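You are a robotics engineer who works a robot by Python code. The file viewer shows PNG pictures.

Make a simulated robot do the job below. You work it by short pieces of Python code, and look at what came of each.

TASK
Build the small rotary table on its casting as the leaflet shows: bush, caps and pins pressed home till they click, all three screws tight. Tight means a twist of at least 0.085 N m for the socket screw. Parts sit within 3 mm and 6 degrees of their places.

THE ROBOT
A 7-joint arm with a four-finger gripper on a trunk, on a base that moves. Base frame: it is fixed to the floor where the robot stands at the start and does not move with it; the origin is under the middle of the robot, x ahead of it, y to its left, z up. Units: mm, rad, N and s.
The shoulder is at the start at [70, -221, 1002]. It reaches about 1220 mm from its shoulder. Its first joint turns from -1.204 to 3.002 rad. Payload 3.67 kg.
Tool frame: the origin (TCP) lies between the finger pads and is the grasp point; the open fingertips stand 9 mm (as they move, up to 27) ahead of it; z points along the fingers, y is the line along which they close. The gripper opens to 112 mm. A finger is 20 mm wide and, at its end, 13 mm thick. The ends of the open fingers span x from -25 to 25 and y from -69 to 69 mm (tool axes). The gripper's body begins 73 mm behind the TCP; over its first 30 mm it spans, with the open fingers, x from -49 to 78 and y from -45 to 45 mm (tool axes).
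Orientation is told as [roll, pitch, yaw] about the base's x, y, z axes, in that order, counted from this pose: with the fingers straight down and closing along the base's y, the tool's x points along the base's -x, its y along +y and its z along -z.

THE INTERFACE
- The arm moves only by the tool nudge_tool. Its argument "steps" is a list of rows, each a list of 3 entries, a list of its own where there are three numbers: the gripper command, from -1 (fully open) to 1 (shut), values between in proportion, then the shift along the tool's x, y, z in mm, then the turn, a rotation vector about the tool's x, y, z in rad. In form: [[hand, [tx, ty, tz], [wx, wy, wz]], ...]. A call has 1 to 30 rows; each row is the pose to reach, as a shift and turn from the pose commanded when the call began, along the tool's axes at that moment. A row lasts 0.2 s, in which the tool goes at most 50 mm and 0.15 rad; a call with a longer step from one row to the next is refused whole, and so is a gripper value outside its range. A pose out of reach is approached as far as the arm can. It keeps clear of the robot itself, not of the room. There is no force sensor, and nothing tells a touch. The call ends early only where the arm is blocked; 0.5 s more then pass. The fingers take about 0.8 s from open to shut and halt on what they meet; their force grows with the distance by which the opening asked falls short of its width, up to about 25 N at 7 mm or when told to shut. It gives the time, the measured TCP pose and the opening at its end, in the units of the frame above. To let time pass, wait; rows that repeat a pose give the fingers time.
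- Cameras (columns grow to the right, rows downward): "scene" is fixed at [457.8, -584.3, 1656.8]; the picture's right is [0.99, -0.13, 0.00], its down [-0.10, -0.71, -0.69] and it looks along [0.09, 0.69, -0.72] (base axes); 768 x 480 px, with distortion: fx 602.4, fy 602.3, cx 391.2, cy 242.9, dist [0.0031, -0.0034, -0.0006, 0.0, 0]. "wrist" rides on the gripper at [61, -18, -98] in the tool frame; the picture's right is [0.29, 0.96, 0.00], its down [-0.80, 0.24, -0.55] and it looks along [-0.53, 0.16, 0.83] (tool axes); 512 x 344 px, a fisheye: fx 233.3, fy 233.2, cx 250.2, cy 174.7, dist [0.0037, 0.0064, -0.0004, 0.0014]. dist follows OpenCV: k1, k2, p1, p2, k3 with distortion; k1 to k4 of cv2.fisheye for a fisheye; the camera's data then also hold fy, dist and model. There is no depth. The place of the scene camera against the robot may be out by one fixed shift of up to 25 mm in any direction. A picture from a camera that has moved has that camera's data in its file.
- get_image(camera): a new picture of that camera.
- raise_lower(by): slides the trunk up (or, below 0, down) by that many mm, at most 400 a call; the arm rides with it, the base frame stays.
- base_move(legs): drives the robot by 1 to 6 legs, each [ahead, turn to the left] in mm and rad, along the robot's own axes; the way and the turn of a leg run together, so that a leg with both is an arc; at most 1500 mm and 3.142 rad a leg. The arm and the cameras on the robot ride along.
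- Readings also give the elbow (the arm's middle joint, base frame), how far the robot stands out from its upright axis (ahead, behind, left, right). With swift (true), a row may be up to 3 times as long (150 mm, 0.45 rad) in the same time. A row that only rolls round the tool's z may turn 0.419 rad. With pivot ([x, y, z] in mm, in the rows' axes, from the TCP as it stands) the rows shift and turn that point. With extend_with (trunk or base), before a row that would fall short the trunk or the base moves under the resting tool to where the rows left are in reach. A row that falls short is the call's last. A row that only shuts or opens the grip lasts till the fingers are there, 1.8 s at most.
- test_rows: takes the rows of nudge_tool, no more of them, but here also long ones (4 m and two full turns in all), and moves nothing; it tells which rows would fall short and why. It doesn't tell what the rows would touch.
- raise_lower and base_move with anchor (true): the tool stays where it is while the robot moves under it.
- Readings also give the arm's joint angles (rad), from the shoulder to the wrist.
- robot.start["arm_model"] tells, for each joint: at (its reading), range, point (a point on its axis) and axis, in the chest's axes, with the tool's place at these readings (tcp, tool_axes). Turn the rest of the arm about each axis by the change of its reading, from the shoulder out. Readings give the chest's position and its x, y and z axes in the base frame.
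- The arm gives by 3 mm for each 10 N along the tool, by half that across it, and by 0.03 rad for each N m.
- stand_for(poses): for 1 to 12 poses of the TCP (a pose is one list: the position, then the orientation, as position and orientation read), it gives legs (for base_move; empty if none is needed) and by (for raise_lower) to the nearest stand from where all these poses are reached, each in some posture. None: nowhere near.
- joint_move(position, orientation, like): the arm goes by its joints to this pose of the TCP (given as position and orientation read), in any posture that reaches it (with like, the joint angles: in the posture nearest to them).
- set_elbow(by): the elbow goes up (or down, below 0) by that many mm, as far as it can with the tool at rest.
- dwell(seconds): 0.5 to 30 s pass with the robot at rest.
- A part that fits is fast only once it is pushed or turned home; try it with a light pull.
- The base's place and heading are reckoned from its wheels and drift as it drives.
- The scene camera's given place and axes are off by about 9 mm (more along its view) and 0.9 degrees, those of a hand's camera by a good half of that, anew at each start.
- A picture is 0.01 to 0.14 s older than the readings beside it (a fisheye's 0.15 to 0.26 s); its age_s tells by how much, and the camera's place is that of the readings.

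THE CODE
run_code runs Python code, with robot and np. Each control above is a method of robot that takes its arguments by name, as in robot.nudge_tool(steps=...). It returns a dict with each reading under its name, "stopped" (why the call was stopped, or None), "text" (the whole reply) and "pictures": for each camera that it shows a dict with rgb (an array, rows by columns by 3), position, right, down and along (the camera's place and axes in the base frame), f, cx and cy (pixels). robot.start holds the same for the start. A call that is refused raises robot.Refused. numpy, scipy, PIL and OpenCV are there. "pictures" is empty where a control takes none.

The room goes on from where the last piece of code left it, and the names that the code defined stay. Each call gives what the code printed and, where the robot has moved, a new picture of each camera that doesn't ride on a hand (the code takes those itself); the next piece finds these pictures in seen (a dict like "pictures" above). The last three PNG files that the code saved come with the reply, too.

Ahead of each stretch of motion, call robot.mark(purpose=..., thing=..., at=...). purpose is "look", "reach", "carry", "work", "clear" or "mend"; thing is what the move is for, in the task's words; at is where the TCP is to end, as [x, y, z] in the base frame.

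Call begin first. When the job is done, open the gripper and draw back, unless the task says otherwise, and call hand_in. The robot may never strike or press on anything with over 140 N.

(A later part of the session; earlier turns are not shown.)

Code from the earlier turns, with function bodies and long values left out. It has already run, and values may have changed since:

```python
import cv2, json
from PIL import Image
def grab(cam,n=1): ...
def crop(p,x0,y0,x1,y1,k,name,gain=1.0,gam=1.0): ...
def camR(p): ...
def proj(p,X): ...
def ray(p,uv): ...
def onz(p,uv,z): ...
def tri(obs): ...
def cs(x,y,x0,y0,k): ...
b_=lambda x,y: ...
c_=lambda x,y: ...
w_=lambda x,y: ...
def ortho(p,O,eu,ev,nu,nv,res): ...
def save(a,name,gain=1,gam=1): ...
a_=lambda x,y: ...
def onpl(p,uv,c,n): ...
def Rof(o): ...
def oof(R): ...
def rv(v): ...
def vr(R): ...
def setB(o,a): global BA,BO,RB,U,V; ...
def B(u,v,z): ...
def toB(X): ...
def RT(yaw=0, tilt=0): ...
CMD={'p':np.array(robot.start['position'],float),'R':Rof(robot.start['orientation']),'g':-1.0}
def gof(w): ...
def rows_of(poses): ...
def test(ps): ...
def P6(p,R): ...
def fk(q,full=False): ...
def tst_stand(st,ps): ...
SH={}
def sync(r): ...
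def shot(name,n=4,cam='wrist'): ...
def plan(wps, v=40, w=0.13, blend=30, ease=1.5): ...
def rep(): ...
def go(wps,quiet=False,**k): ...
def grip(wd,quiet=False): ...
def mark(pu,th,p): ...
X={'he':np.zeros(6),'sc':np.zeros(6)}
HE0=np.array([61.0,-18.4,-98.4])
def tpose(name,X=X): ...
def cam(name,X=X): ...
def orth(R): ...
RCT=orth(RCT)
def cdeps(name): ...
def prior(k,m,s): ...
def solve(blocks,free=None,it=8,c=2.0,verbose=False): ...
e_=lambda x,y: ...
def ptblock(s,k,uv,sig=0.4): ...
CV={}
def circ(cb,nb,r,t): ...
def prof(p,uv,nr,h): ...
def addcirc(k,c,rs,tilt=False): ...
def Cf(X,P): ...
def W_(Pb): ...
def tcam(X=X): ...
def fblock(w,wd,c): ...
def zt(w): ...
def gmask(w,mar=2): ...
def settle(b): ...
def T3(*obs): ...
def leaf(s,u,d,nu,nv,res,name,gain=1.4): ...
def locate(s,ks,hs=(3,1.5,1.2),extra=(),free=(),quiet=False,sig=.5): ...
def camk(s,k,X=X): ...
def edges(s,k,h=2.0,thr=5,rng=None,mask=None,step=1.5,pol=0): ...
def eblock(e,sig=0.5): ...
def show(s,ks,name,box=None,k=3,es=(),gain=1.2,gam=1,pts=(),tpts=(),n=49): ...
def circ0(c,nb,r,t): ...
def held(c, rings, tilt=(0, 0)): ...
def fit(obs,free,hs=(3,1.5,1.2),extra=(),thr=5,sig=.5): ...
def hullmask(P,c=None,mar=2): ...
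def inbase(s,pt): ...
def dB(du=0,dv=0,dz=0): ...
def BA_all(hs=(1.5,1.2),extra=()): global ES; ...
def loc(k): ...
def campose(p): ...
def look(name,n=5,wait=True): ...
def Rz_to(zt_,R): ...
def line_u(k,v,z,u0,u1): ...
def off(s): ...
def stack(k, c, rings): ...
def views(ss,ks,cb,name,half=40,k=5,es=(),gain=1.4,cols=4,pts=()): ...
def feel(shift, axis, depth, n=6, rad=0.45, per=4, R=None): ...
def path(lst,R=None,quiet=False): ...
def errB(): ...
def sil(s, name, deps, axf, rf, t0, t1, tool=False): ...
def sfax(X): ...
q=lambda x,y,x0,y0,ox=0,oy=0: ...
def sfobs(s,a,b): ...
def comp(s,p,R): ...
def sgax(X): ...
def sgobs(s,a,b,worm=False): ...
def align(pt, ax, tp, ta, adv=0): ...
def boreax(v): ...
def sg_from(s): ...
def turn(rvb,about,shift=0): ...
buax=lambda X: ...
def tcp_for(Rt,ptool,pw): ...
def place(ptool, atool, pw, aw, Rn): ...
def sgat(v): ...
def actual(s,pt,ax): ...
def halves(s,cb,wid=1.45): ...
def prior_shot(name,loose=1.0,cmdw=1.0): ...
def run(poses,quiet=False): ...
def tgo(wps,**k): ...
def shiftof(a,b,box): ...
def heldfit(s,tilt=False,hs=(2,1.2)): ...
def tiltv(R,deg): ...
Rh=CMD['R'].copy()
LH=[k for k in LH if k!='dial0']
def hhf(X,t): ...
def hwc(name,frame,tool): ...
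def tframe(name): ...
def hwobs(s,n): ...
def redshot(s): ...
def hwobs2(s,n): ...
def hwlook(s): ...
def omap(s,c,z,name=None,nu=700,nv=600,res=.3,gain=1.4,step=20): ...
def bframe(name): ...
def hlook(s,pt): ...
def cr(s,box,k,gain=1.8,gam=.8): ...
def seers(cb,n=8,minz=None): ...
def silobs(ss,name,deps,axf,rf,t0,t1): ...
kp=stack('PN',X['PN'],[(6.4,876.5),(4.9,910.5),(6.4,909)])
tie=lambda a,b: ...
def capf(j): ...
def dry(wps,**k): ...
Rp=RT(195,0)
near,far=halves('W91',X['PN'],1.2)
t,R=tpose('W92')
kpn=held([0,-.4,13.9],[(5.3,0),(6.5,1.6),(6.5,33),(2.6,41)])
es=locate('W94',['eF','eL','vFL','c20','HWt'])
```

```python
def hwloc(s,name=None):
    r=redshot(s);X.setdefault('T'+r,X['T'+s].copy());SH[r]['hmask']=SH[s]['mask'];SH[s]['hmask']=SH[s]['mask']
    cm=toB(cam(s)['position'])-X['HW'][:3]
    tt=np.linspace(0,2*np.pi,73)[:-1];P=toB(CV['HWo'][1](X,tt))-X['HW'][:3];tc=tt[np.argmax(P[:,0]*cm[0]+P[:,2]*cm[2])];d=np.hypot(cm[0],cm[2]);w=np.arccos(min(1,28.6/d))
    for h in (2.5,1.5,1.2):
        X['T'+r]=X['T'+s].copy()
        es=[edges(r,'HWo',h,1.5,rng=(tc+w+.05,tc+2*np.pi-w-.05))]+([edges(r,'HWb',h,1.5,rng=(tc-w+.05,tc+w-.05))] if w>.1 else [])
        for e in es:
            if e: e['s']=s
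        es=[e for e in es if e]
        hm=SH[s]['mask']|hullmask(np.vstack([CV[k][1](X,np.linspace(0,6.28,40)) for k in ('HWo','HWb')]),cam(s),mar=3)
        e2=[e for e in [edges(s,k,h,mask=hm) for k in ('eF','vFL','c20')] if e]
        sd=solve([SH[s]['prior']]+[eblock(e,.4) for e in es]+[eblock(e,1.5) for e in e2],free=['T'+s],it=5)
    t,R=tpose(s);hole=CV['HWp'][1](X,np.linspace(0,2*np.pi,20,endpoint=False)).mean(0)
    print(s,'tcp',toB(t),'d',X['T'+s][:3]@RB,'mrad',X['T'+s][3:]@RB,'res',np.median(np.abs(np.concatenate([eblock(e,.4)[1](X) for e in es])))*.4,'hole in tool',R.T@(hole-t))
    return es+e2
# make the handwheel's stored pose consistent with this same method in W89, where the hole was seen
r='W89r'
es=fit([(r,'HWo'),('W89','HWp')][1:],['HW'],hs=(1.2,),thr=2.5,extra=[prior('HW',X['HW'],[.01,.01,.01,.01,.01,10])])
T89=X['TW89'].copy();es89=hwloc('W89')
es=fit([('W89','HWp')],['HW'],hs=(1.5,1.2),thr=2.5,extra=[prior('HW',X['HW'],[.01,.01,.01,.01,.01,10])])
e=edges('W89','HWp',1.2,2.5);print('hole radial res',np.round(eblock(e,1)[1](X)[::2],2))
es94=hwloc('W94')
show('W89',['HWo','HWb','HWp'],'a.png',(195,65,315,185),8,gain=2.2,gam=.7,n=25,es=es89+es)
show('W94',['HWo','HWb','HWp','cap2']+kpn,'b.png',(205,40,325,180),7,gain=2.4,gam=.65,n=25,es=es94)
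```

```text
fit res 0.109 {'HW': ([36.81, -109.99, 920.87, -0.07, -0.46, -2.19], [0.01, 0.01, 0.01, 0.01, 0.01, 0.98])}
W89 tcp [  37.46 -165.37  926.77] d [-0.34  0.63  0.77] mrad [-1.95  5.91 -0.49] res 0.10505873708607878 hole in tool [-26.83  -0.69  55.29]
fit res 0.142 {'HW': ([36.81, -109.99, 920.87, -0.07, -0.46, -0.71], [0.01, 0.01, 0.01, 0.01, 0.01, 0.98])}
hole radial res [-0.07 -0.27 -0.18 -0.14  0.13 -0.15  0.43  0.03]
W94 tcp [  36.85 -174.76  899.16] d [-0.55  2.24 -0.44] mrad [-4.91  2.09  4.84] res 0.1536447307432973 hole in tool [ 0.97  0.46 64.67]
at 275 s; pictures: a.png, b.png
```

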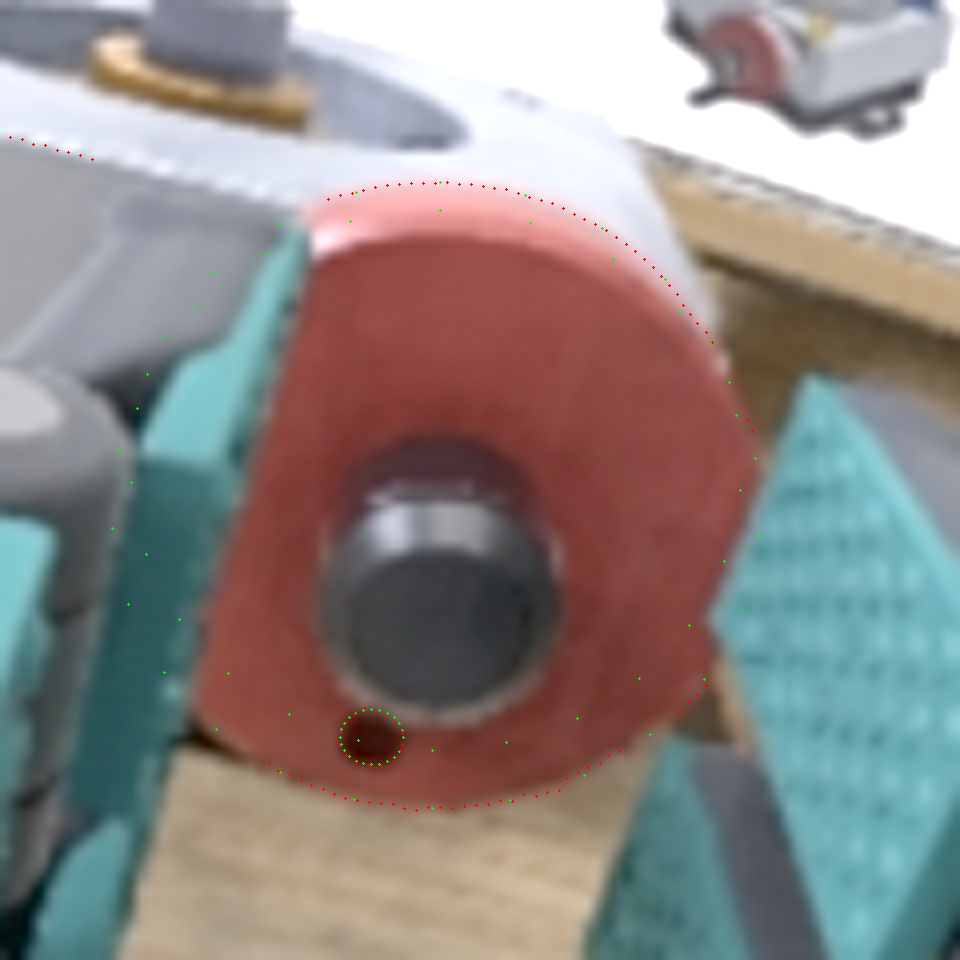

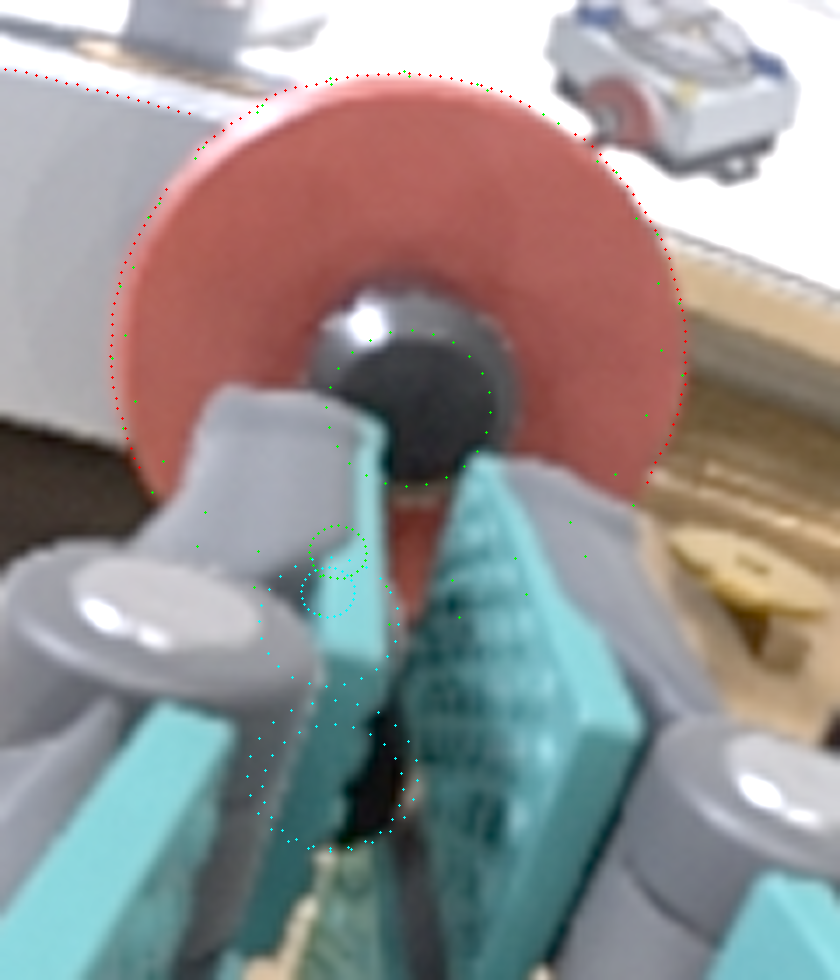

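```python
def toolrings(s,rings,c=(0,-.4)):
    t,R=tpose(s);tt=np.linspace(0,2*np.pi,24,endpoint=False)
    return [t+circ0([c[0],c[1],z],[0,0,1],r,tt)@R.T for r,z in rings]
show('S94',['HWo','HWp','cap2','cap0']+toolrings('W94',[(6.5,47),(2.5,57)]),'a.png',(355,305,395,345),24,gain=1.8,gam=.8,n=25)
```

```text
at 275 s; pictures: a.png
```

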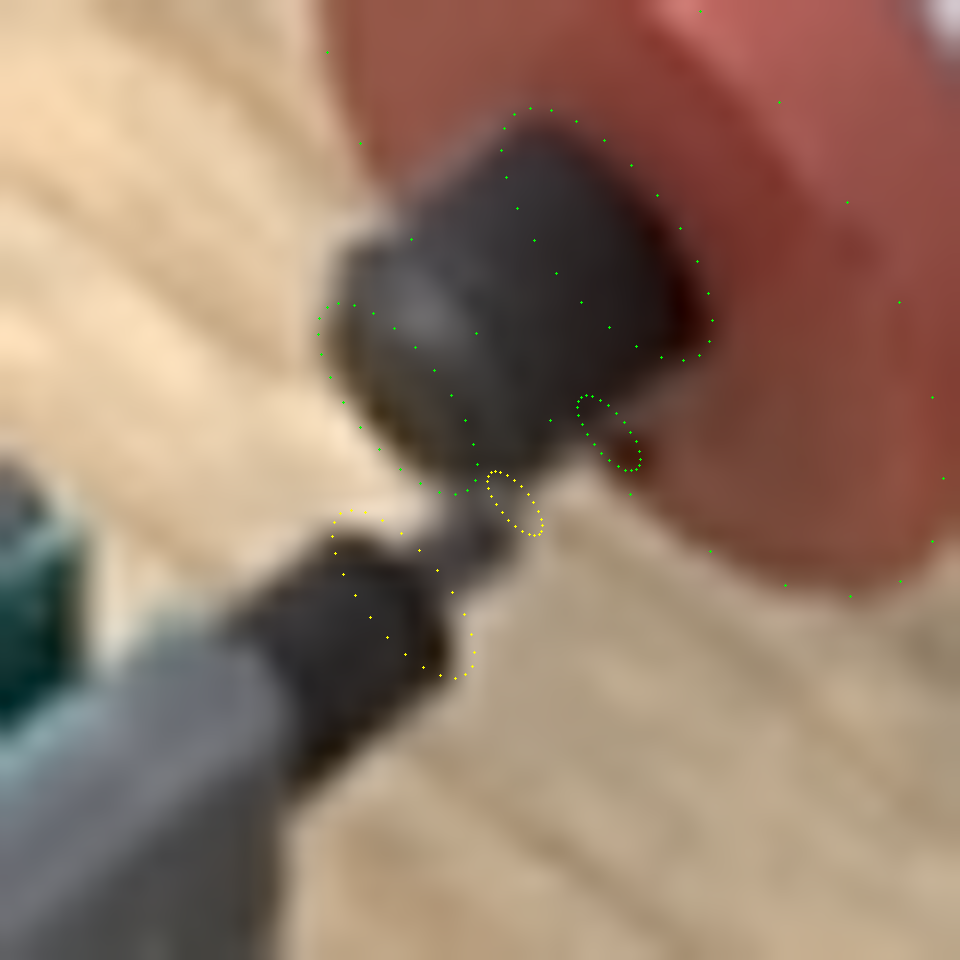

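```python
mark('work','handle pin',B(37,-156,900))
path([(.6,3,.6),(.9,6,.9)])
W95=look('W95');es=hwloc('W95')
```

```text
t 275.9 cmd [  38.3 -171.   900.5] err [-2.4   1.28  1.6 ] mrad [-7.  2.  5.] open 7.4 q [ 2.65  1.22 -0.61  2.23 -1.06  1.32  2.68]
W95 tcp [  38.03 -169.35  900.88] d [-0.27  1.65  0.38] mrad [-4.62  2.37  3.56] res 0.1240919399717043 hole in tool [-0.78 -0.85 59.27]
at 276 s; pictures: scene
```

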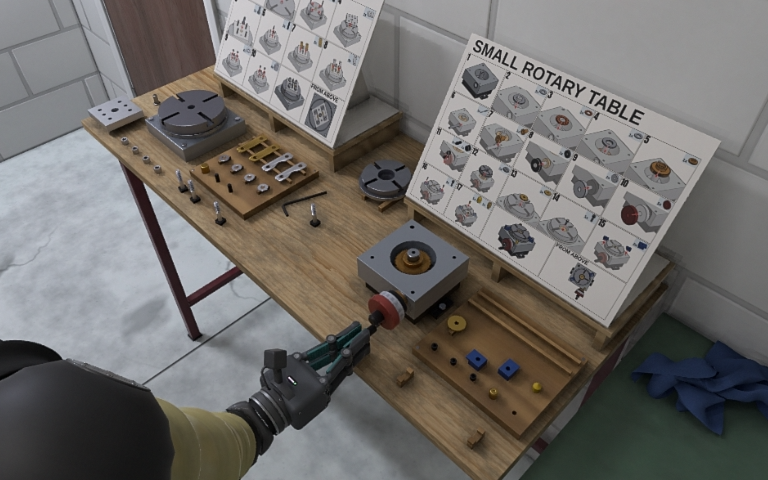

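```python
path([(-.3,1,-.6),(-.3,2.5,-.6),(-.3,4,-.6),(-.3,6,-.6)])
W96=look('W96');es=hwloc('W96')
S96=shot('S96',8,'scene');show('S96',['HWo','HWp','cap2','cap0']+toolrings('W96',[(6.5,45.3),(2.5,56.5)]),'a.png',(355,305,395,345),24,gain=1.8,gam=.8,n=25)
```

```text
t 277.3 cmd [  38.  -165.   899.9] err [-0.57  0.17  0.6 ] mrad [-6.  2.  3.] open 7.4 q [ 2.65  1.22 -0.6   2.22 -1.05  1.31  2.67]
W96 tcp [  37.68 -163.18  899.92] d [-0.32  1.82  0.02] mrad [-7.22  0.77  3.97] res 0.09878398707888669 hole in tool [ 0.3  -0.53 53.1 ]
at 278 s; pictures: scene, a.png
```

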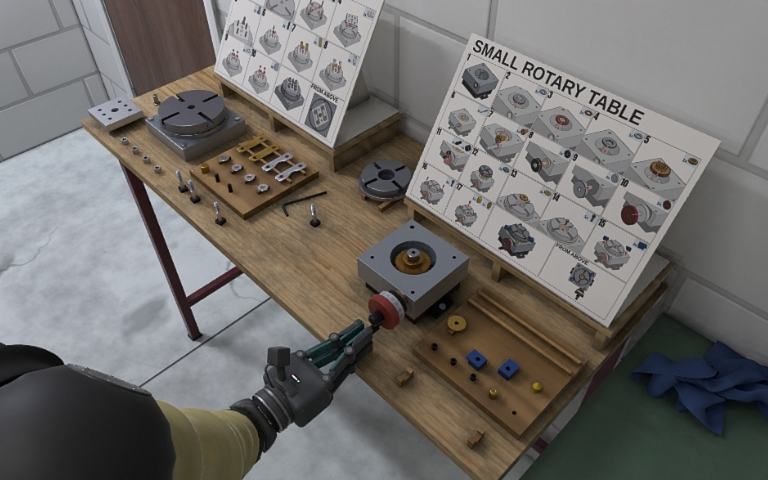

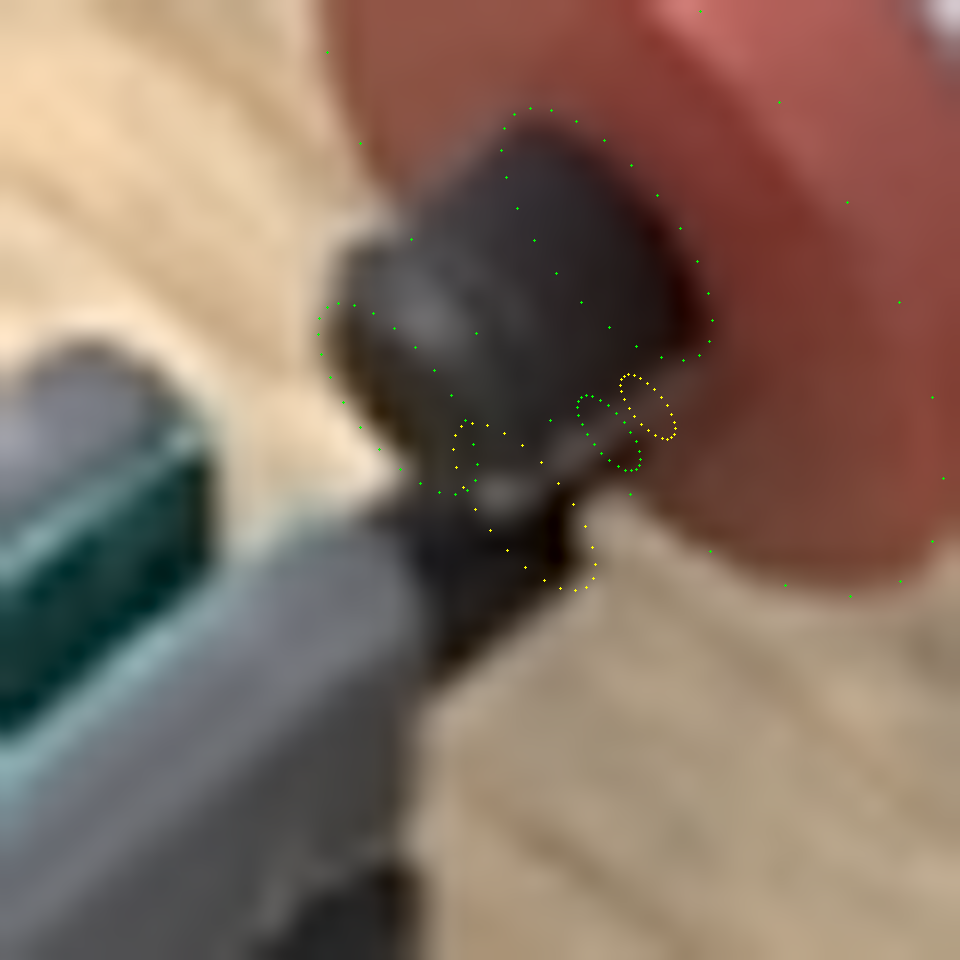

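```python
path([(0,3,0.1),(0,6,.1),(0,8.5,.1),(0,11,.1),(0,13.5,.1),(0,16,.1)])
W97=look('W97');es=hwloc('W97')
S97=shot('S97',8,'scene');show('S97',['HWo','HWp','cap2','cap0']+toolrings('W97',[(6.5,45.3)]),'a.png',(355,305,395,345),24,gain=1.8,gam=.8,n=25)
show('W97',['HWo','HWb','HWp','cap2']+kpn,'b.png',(205,40,325,180),7,gain=2.4,gam=.65,n=25,es=es)
```

```text
t 279.3 cmd [  38. -149.  900.] err [-1.04 -7.34 -0.1 ] mrad [-6.  2.  3.] open 7.4 q [ 2.64  1.24 -0.57  2.21 -1.05  1.29  2.67]
W97 tcp [  37.61 -155.5   899.23] d [-0.39 -6.5  -0.77] mrad [-2.99  1.76  4.06] res 0.10669926926416587 hole in tool [ 0.76 -0.53 45.41]
at 280 s; pictures: scene, a.png, b.png
```

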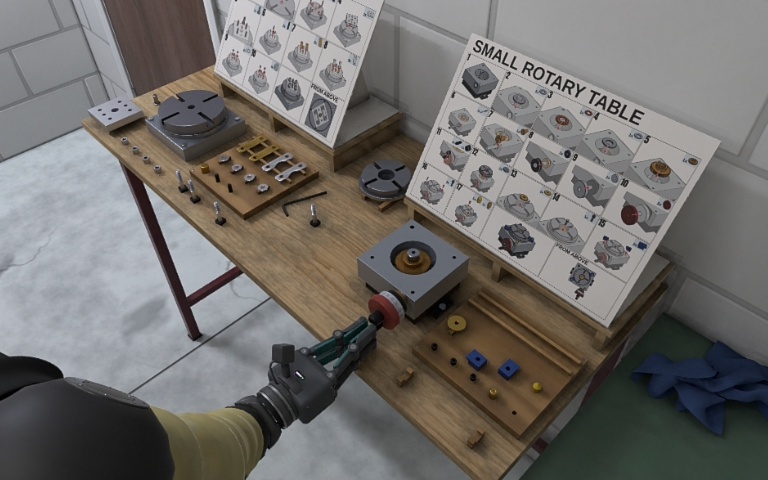

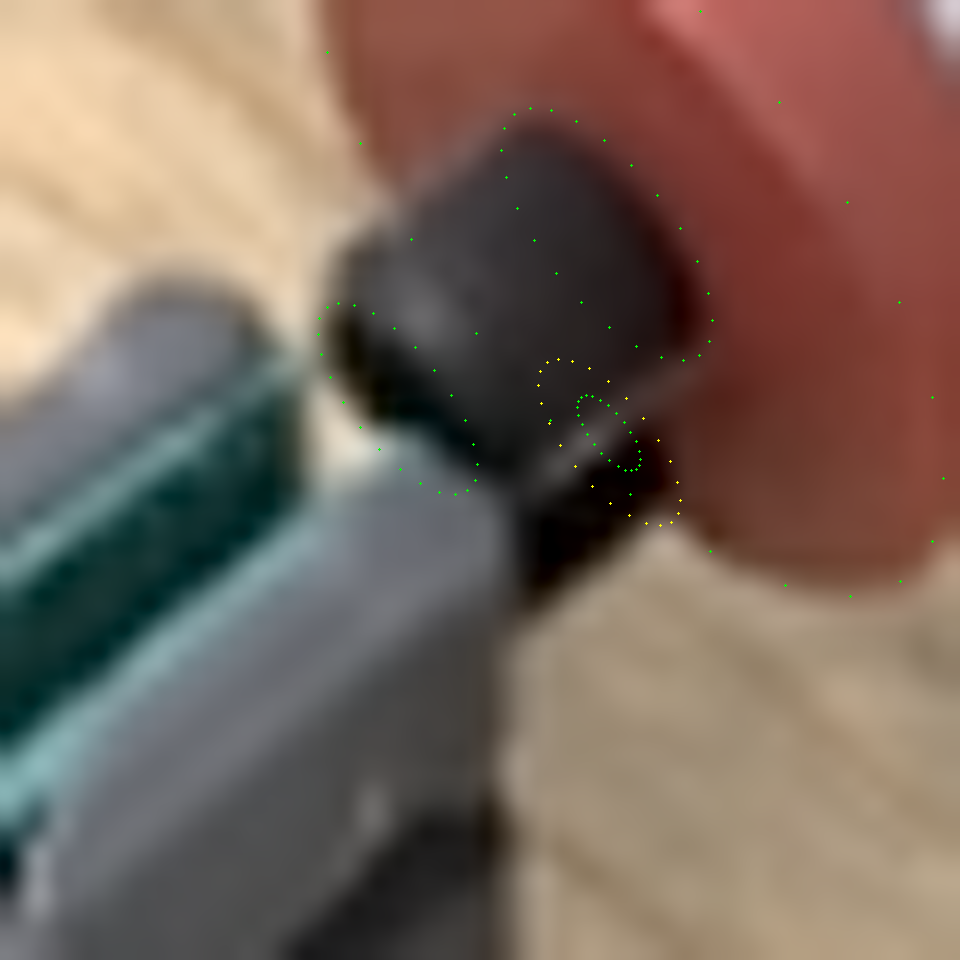

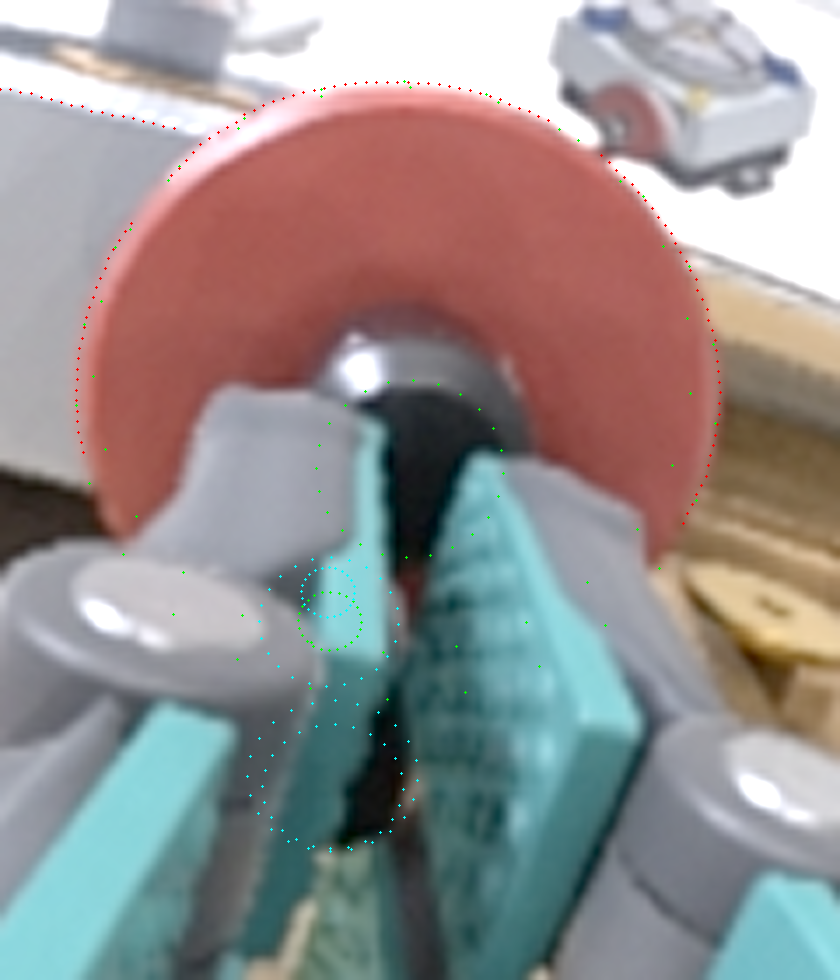

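```python
path([(0,-4,0),(0,-8,0),(0,-11.5,0)])
W98=look('W98');es=hwloc('W98')
S98=shot('S98',8,'scene');box=(360,270,432,340)
Image.fromarray(np.hstack([cr('S97',box,10,1.5),cr('S98',box,10,1.5)])).save('a.png')
box=(205,40,325,180);Image.fromarray(np.hstack([cr('W97',box,6,2),cr('W98',box,6,2)])).save('b.png')
```

```text
t 280.8 cmd [  38.  -160.5  900. ] err [-0.86  0.98  0.1 ] mrad [-6.  2.  6.] open 7.4 q [ 2.65  1.23 -0.58  2.22 -1.05  1.3   2.67]
W98 tcp [  37.65 -156.41  899.35] d [-0.35  4.09 -0.65] mrad [-4.71  2.57  5.2 ] res 0.13398296723905317 hole in tool [ 0.72 -0.51 46.33]
at 281 s; pictures: scene, a.png, b.png
```

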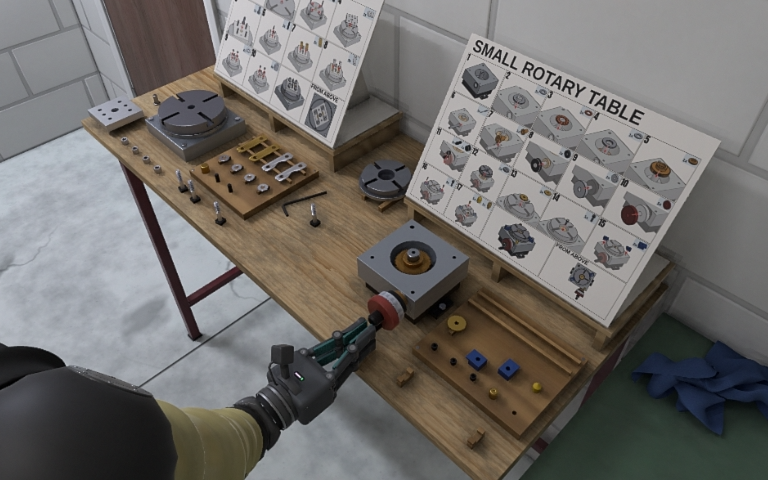

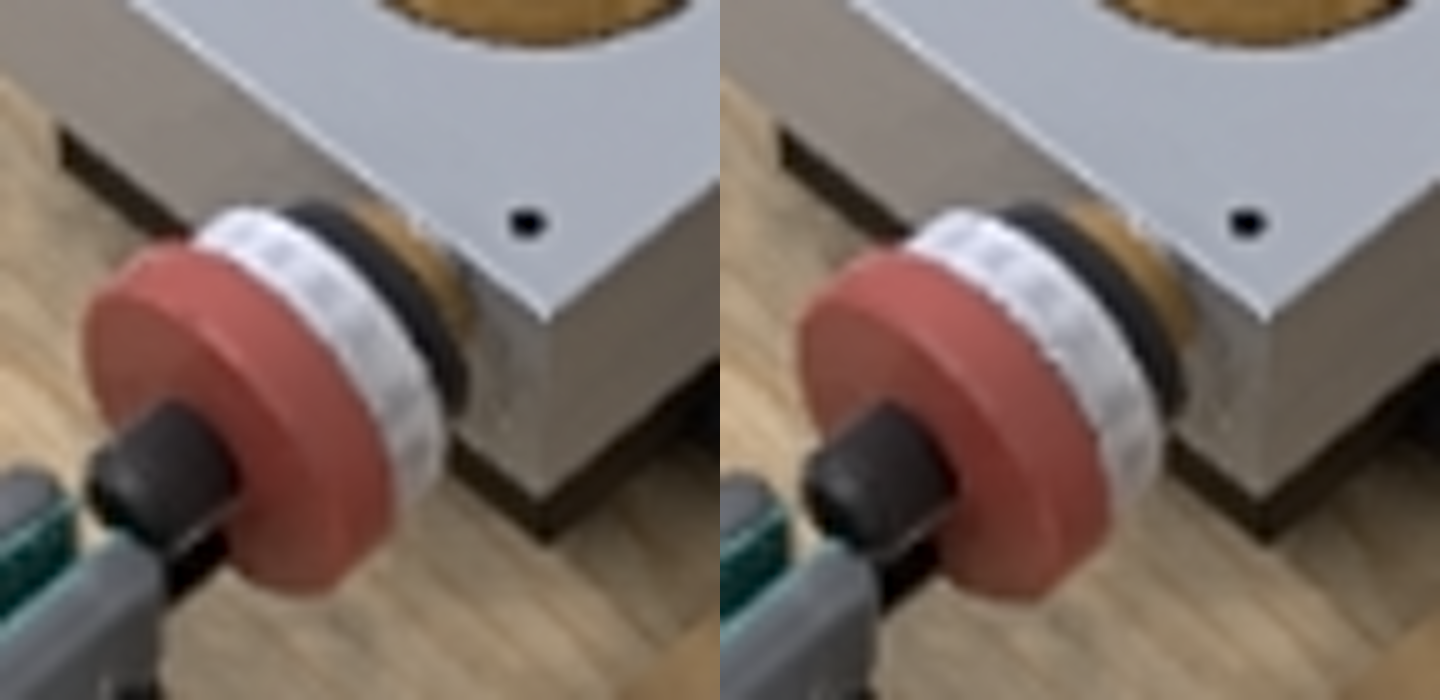

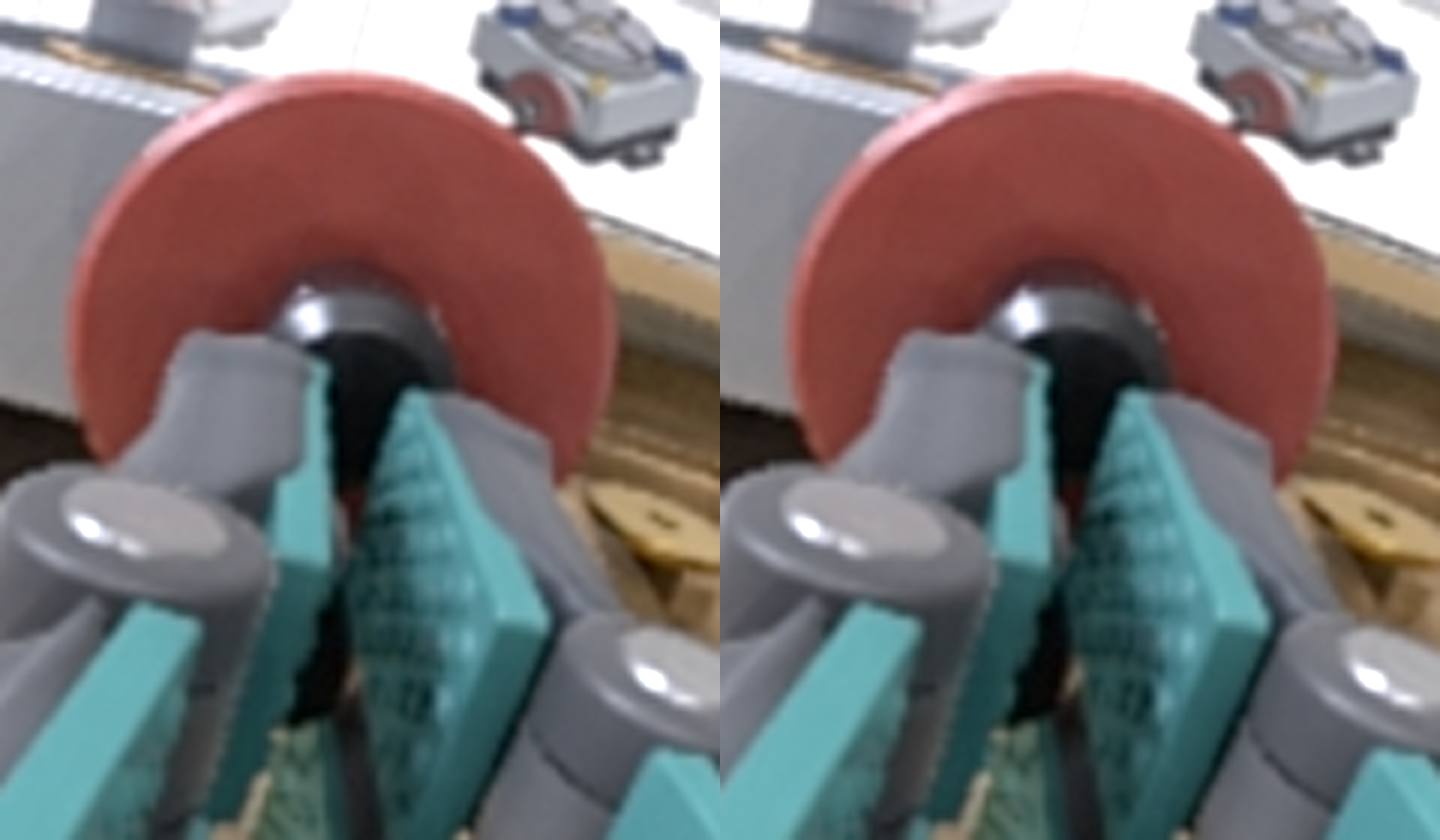

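```python
def ecc(a,b,box):
    x0,y0,x1,y1=box;A=SH[a]['rgb'].mean(2).astype(np.float32);Bm=SH[b]['rgb'].mean(2).astype(np.float32)
    m=np.zeros(A.shape,np.uint8);m[y0:y1,x0:x1]=1;w=np.eye(2,3,dtype=np.float32)
    cc,w=cv2.findTransformECC(A,Bm,w,cv2.MOTION_TRANSLATION,(3,200,1e-7),m,1);return np.round(w[:,2],2),round(cc,4)
j=proj(cam('S98'),B(37,-131,915))[0]-proj(cam('S98'),B(37,-130,915))[0];print('px per mm outward',j)
for n,b in dict(hand=(285,340,345,390),finger=(352,326,374,345),cap=(367,312,378,322),wheelL=(365,295,375,308),wheelR=(388,322,402,333),dialtop=(381,288,392,296),casting=(400,270,440,300)).items(): print(n,ecc('S97','S98',b))
print('wrist wheel',ecc('W97','W98',(210,70,232,105)),ecc('W97','W98',(295,75,315,115)),'cap',ecc('W97','W98',(252,82,282,100)))
```

```text
px per mm outward [-0.48  0.38]
hand (array([-0.72,  0.84], dtype=float32), 0.9918)
finger (array([-0.27,  0.45], dtype=float32), 0.9844)
cap (array([-0.33,  0.15], dtype=float32), 0.9819)
wheelL (array([-0.24,  0.19], dtype=float32), 0.9694)
wheelR (array([0.03, 0.18], dtype=float32), 0.984)
dialtop (array([-0.27,  0.35], dtype=float32), 0.9849)
casting (array([-0.02,  0.02], dtype=float32), 0.9989)
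wrist wheel (array([ 0.13, -0.25], dtype=float32), 0.9989) (array([-0.13, -0.33], dtype=float32), 0.9911) cap (array([-0.81, -0.53], dtype=float32), 0.9886)
at 281 s; pictures: none, as the robot has not moved
```

```python
path([(0,-2,-.3)])
W99=look('W99');es=hwloc('W99')
S99=shot('S99',8,'scene');box=(360,270,432,340)
Image.fromarray(np.hstack([cr('S97',box,10,1.5),cr('S99',box,10,1.5)])).save('a.png')
for n,b in dict(hand=(285,340,345,390),finger=(352,326,374,345),cap=(367,312,378,322),wheelL=(365,295,375,308),wheelR=(388,322,402,333),dialtop=(381,288,392,296),casting=(400,270,440,300)).items(): print(n,ecc('S97','S99',b))
print('wrist wheel',ecc('W97','W99',(210,70,232,105)),ecc('W97','W99',(295,75,315,115)))
```

```text
t 281.9 cmd [  38.  -162.5  899.7] err [-1.6   3.17  1.  ] mrad [-9.  3.  6.] open 7.4 q [ 2.65  1.23 -0.59  2.22 -1.04  1.3   2.67]
W99 tcp [  37.46 -156.53  899.45] d [-0.54  5.97 -0.25] mrad [-6.1   3.17  1.94] res 0.1647120020087464 hole in tool [ 0.69 -0.47 46.45]
hand (array([-2.03,  1.29], dtype=float32), 0.9875)
finger (array([-1.79,  1.32], dtype=float32), 0.9826)
cap (array([-1.14,  0.47], dtype=float32), 0.9648)
wheelL (array([-1.33,  0.96], dtype=float32), 0.9306)
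wheelR (array([-0.74,  0.52], dtype=float32), 0.9549)
dialtop (array([-1.42,  0.6 ], dtype=float32), 0.9845)
casting (array([-0.05,  0.04], dtype=float32), 0.9971)
wrist wheel (array([ 0.36, -0.74], dtype=float32), 0.9978) (array([-0.1 , -0.39], dtype=float32), 0.9916)
at 282 s; pictures: scene, a.png
```

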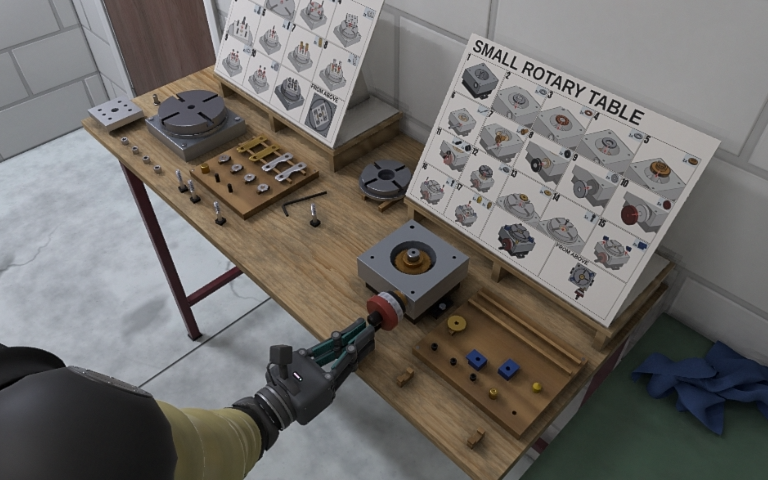

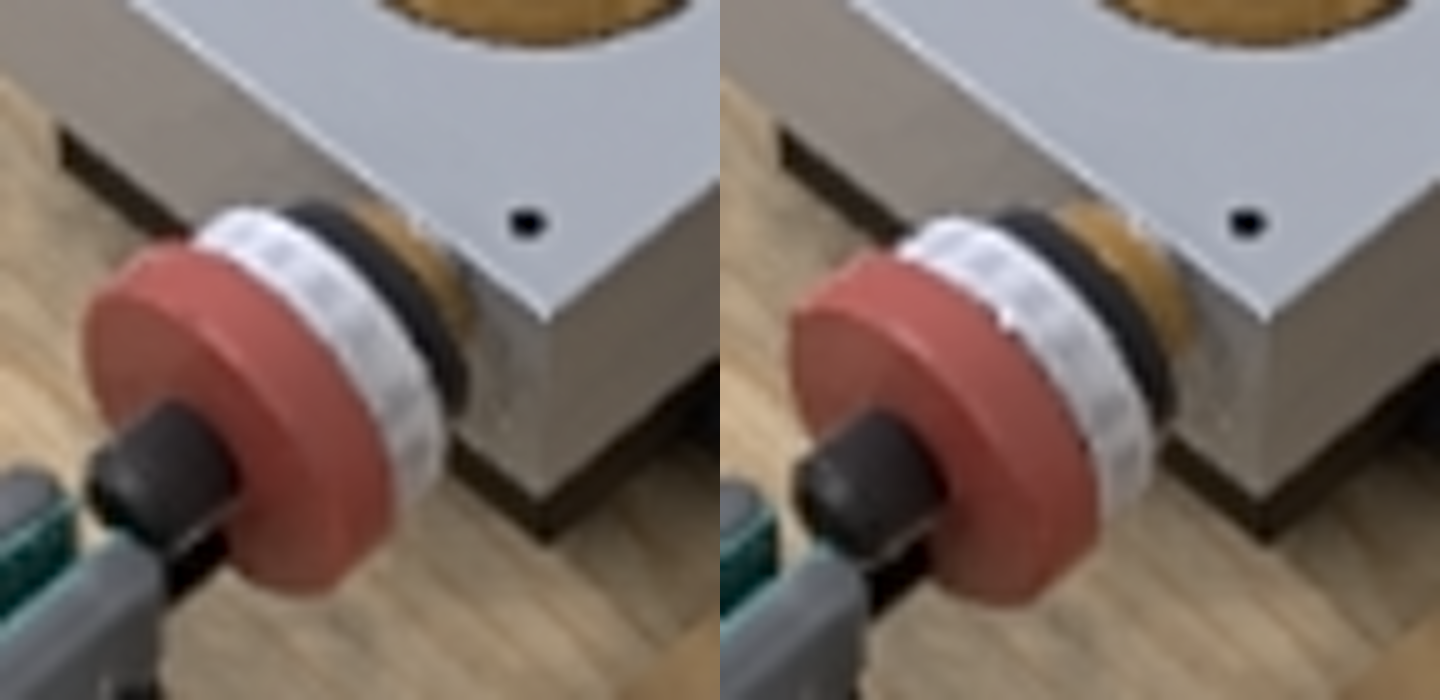

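```python
path([(0,4,.1),(0,8,.1),(0,11,.1),(0,13,.1)],quiet=True)
path([(0,-4,0),(0,-7,0)],quiet=True)
mark('clear','handle pin',B(38,-185,910))
grip(30,True)
go([(B(38,-184,903),Rh,30,12)],ease=1)
W100=look('W100');es=hwloc('W100')
S100=shot('S100',8,'scene');box=(355,275,427,345)
Image.fromarray(np.hstack([cr('S89',box,10,1.5),cr('S100',box,10,1.5)])).save('a.png')
show('W100',[],'b.png',k=3,gain=1.5)
print(seers([-219,153,890],12))
```

```text
t 285.9 cmd [  38. -184.  903.] err [-1.8   2.49  1.2 ] mrad [-1.  3.  2.] open 29.8 q [ 2.65  1.2  -0.64  2.25 -1.07  1.36  2.69]
W100 tcp [  37.41 -182.16  902.76] d [-0.59  1.84 -0.24] mrad [0.31 4.7  4.83] res 0.1647429327116571 hole in tool [-2.98 -0.01 72.07]
Traceback (most recent call last):
  File "code148", line 10, in <module>
    print(seers([-219,153,890],12))
          ~~~~~^^^^^^^^^^^^^^^^^^^
  File "code129", line 6, in seers
    if 10<uv[0]<500 and 10<uv[1]<290 and np.hypot(*(uv-[250,174]))<245 and not SH[s].get('mask',gmask(100))[int(uv[1]),int(uv[0])]: ss.append((round(d),s))
                                                                               ~~~~~~~~~~~~~~~~~~~~~~~~~~~~^^^^^^^^^^^^^^^^^^^^^^^
TypeError: 'NoneType' object is not subscriptable
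at 286 s; pictures: scene, a.png, b.png
```

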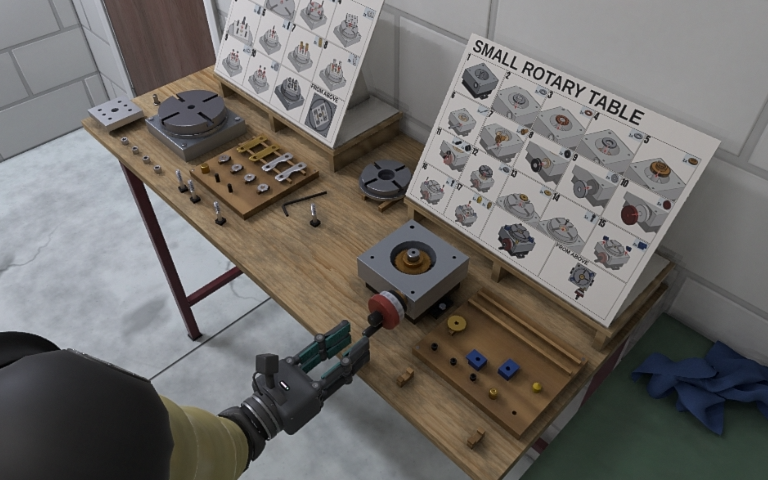

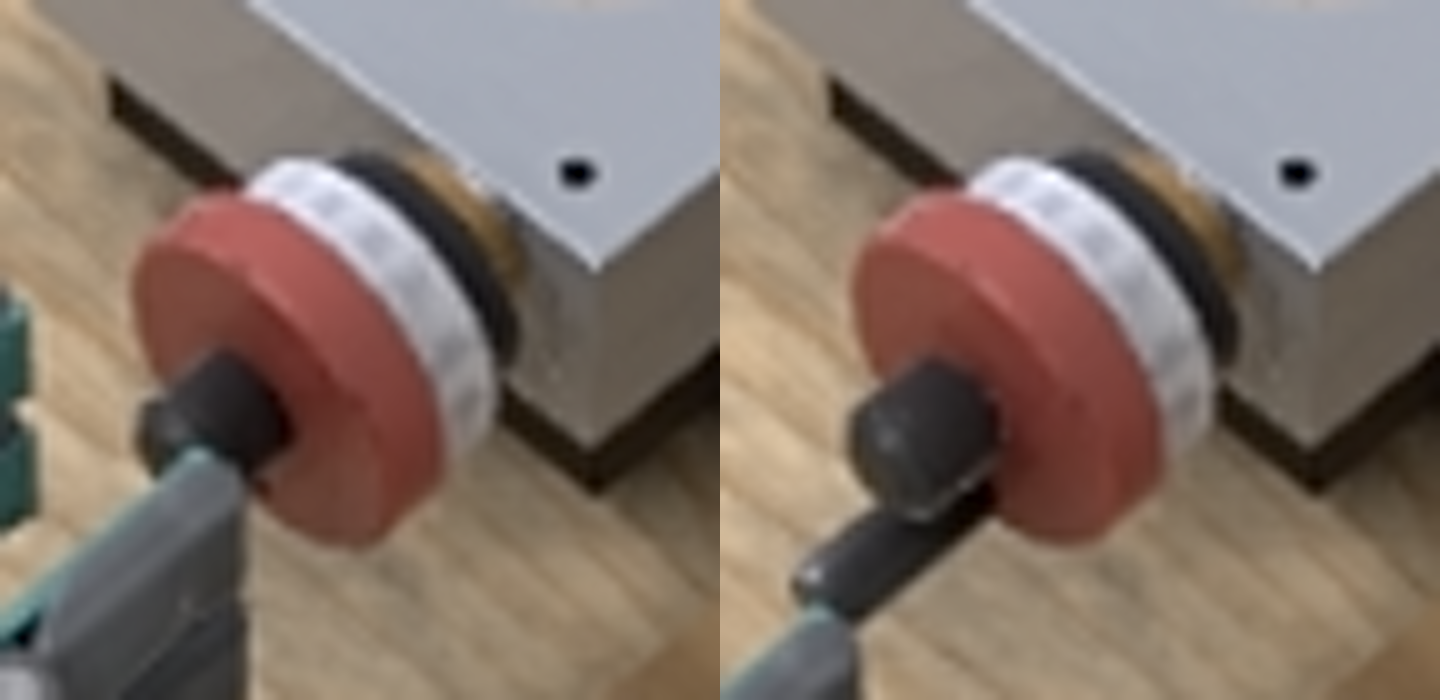

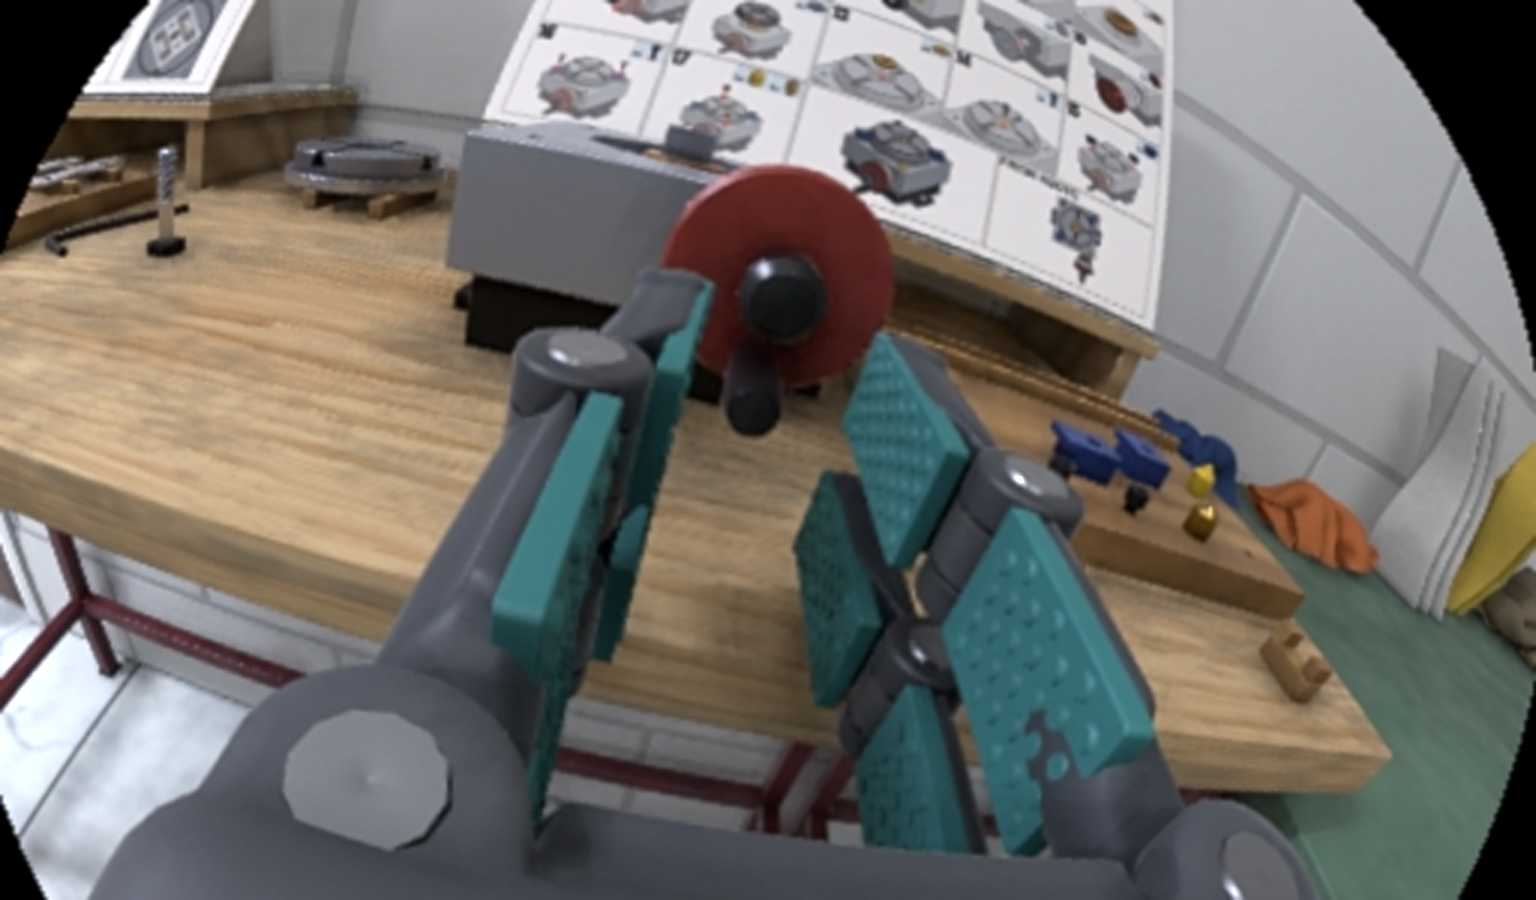

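```python
mark('work','black cap',B(37.6,-153,937))
go([(B(37.8,-176,936.5),Rh,0,18),(B(37.8,-160,936.5),Rh,0,10),(B(37.8,-147.5,936.5),Rh,0,4)],ease=1,blend=10)
print(errB())
mark('clear','black cap',B(37.8,-175,945))
go([(B(37.8,-176,942),Rh,0,14)],ease=1)
S101=shot('S101',8,'scene');box=(355,275,427,345)
Image.fromarray(np.hstack([cr('S100',box,10,1.5),cr('S101',box,10,1.5)])).save('a.png')
show('S101',['HWo','cap2','cap0','cap1'],'b.png',(355,295,405,345),18,gain=1.8,gam=.8,n=25)
def seers(cb,n=8):
    ss=[]
    for s in SH:
        if SH[s]['cam']=='wrist' and 'T'+s in X and s!='W61' and not s.endswith('r'):
            c=cam(s);uv=proj(c,W_(cb))[0];d=np.linalg.norm(c['position']-W_(cb));m=SH[s].get('mask');m=gmask(100) if m is None else m
            if 10<uv[0]<500 and 10<uv[1]<290 and np.hypot(*(uv-[250,174]))<245 and not m[int(uv[1]),int(uv[0])]: ss.append((round(d),s))
    return sorted(ss)[:n]
print(seers([-219,153,890],20))
```

```text
t 288.3 cmd [  37.8 -147.5  936.5] err [-1.43 -5.21  0.1 ] mrad [-6.  4.  2.] open 0.1 q [ 2.69  1.14 -0.61  2.25 -1.    1.31  2.71]
[-1.43 -5.21  0.1 ]
t 289.6 cmd [  37.8 -176.   942. ] err [ 0.06  1.32 -0.6 ] mrad [-0.  5.  4.] open 0.1 q [ 2.71  1.11 -0.68  2.29 -1.02  1.37  2.73]
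[(319, 'W46'), (319, 'W47'), (324, 'W8'), (339, 'W30'), (340, 'W29'), (341, 'W20'), (342, 'W21'), (343, 'W22'), (343, 'W23'), (347, 'W2'), (348, 'W19'), (350, 'W27'), (351, 'W26'), (351, 'W28'), (352, 'W25'), (356, 'W45'), (433, 'W69'), (440, 'W75'), (454, 'W81'), (456, 'W70')]
at 290 s; pictures: scene, a.png, b.png
```

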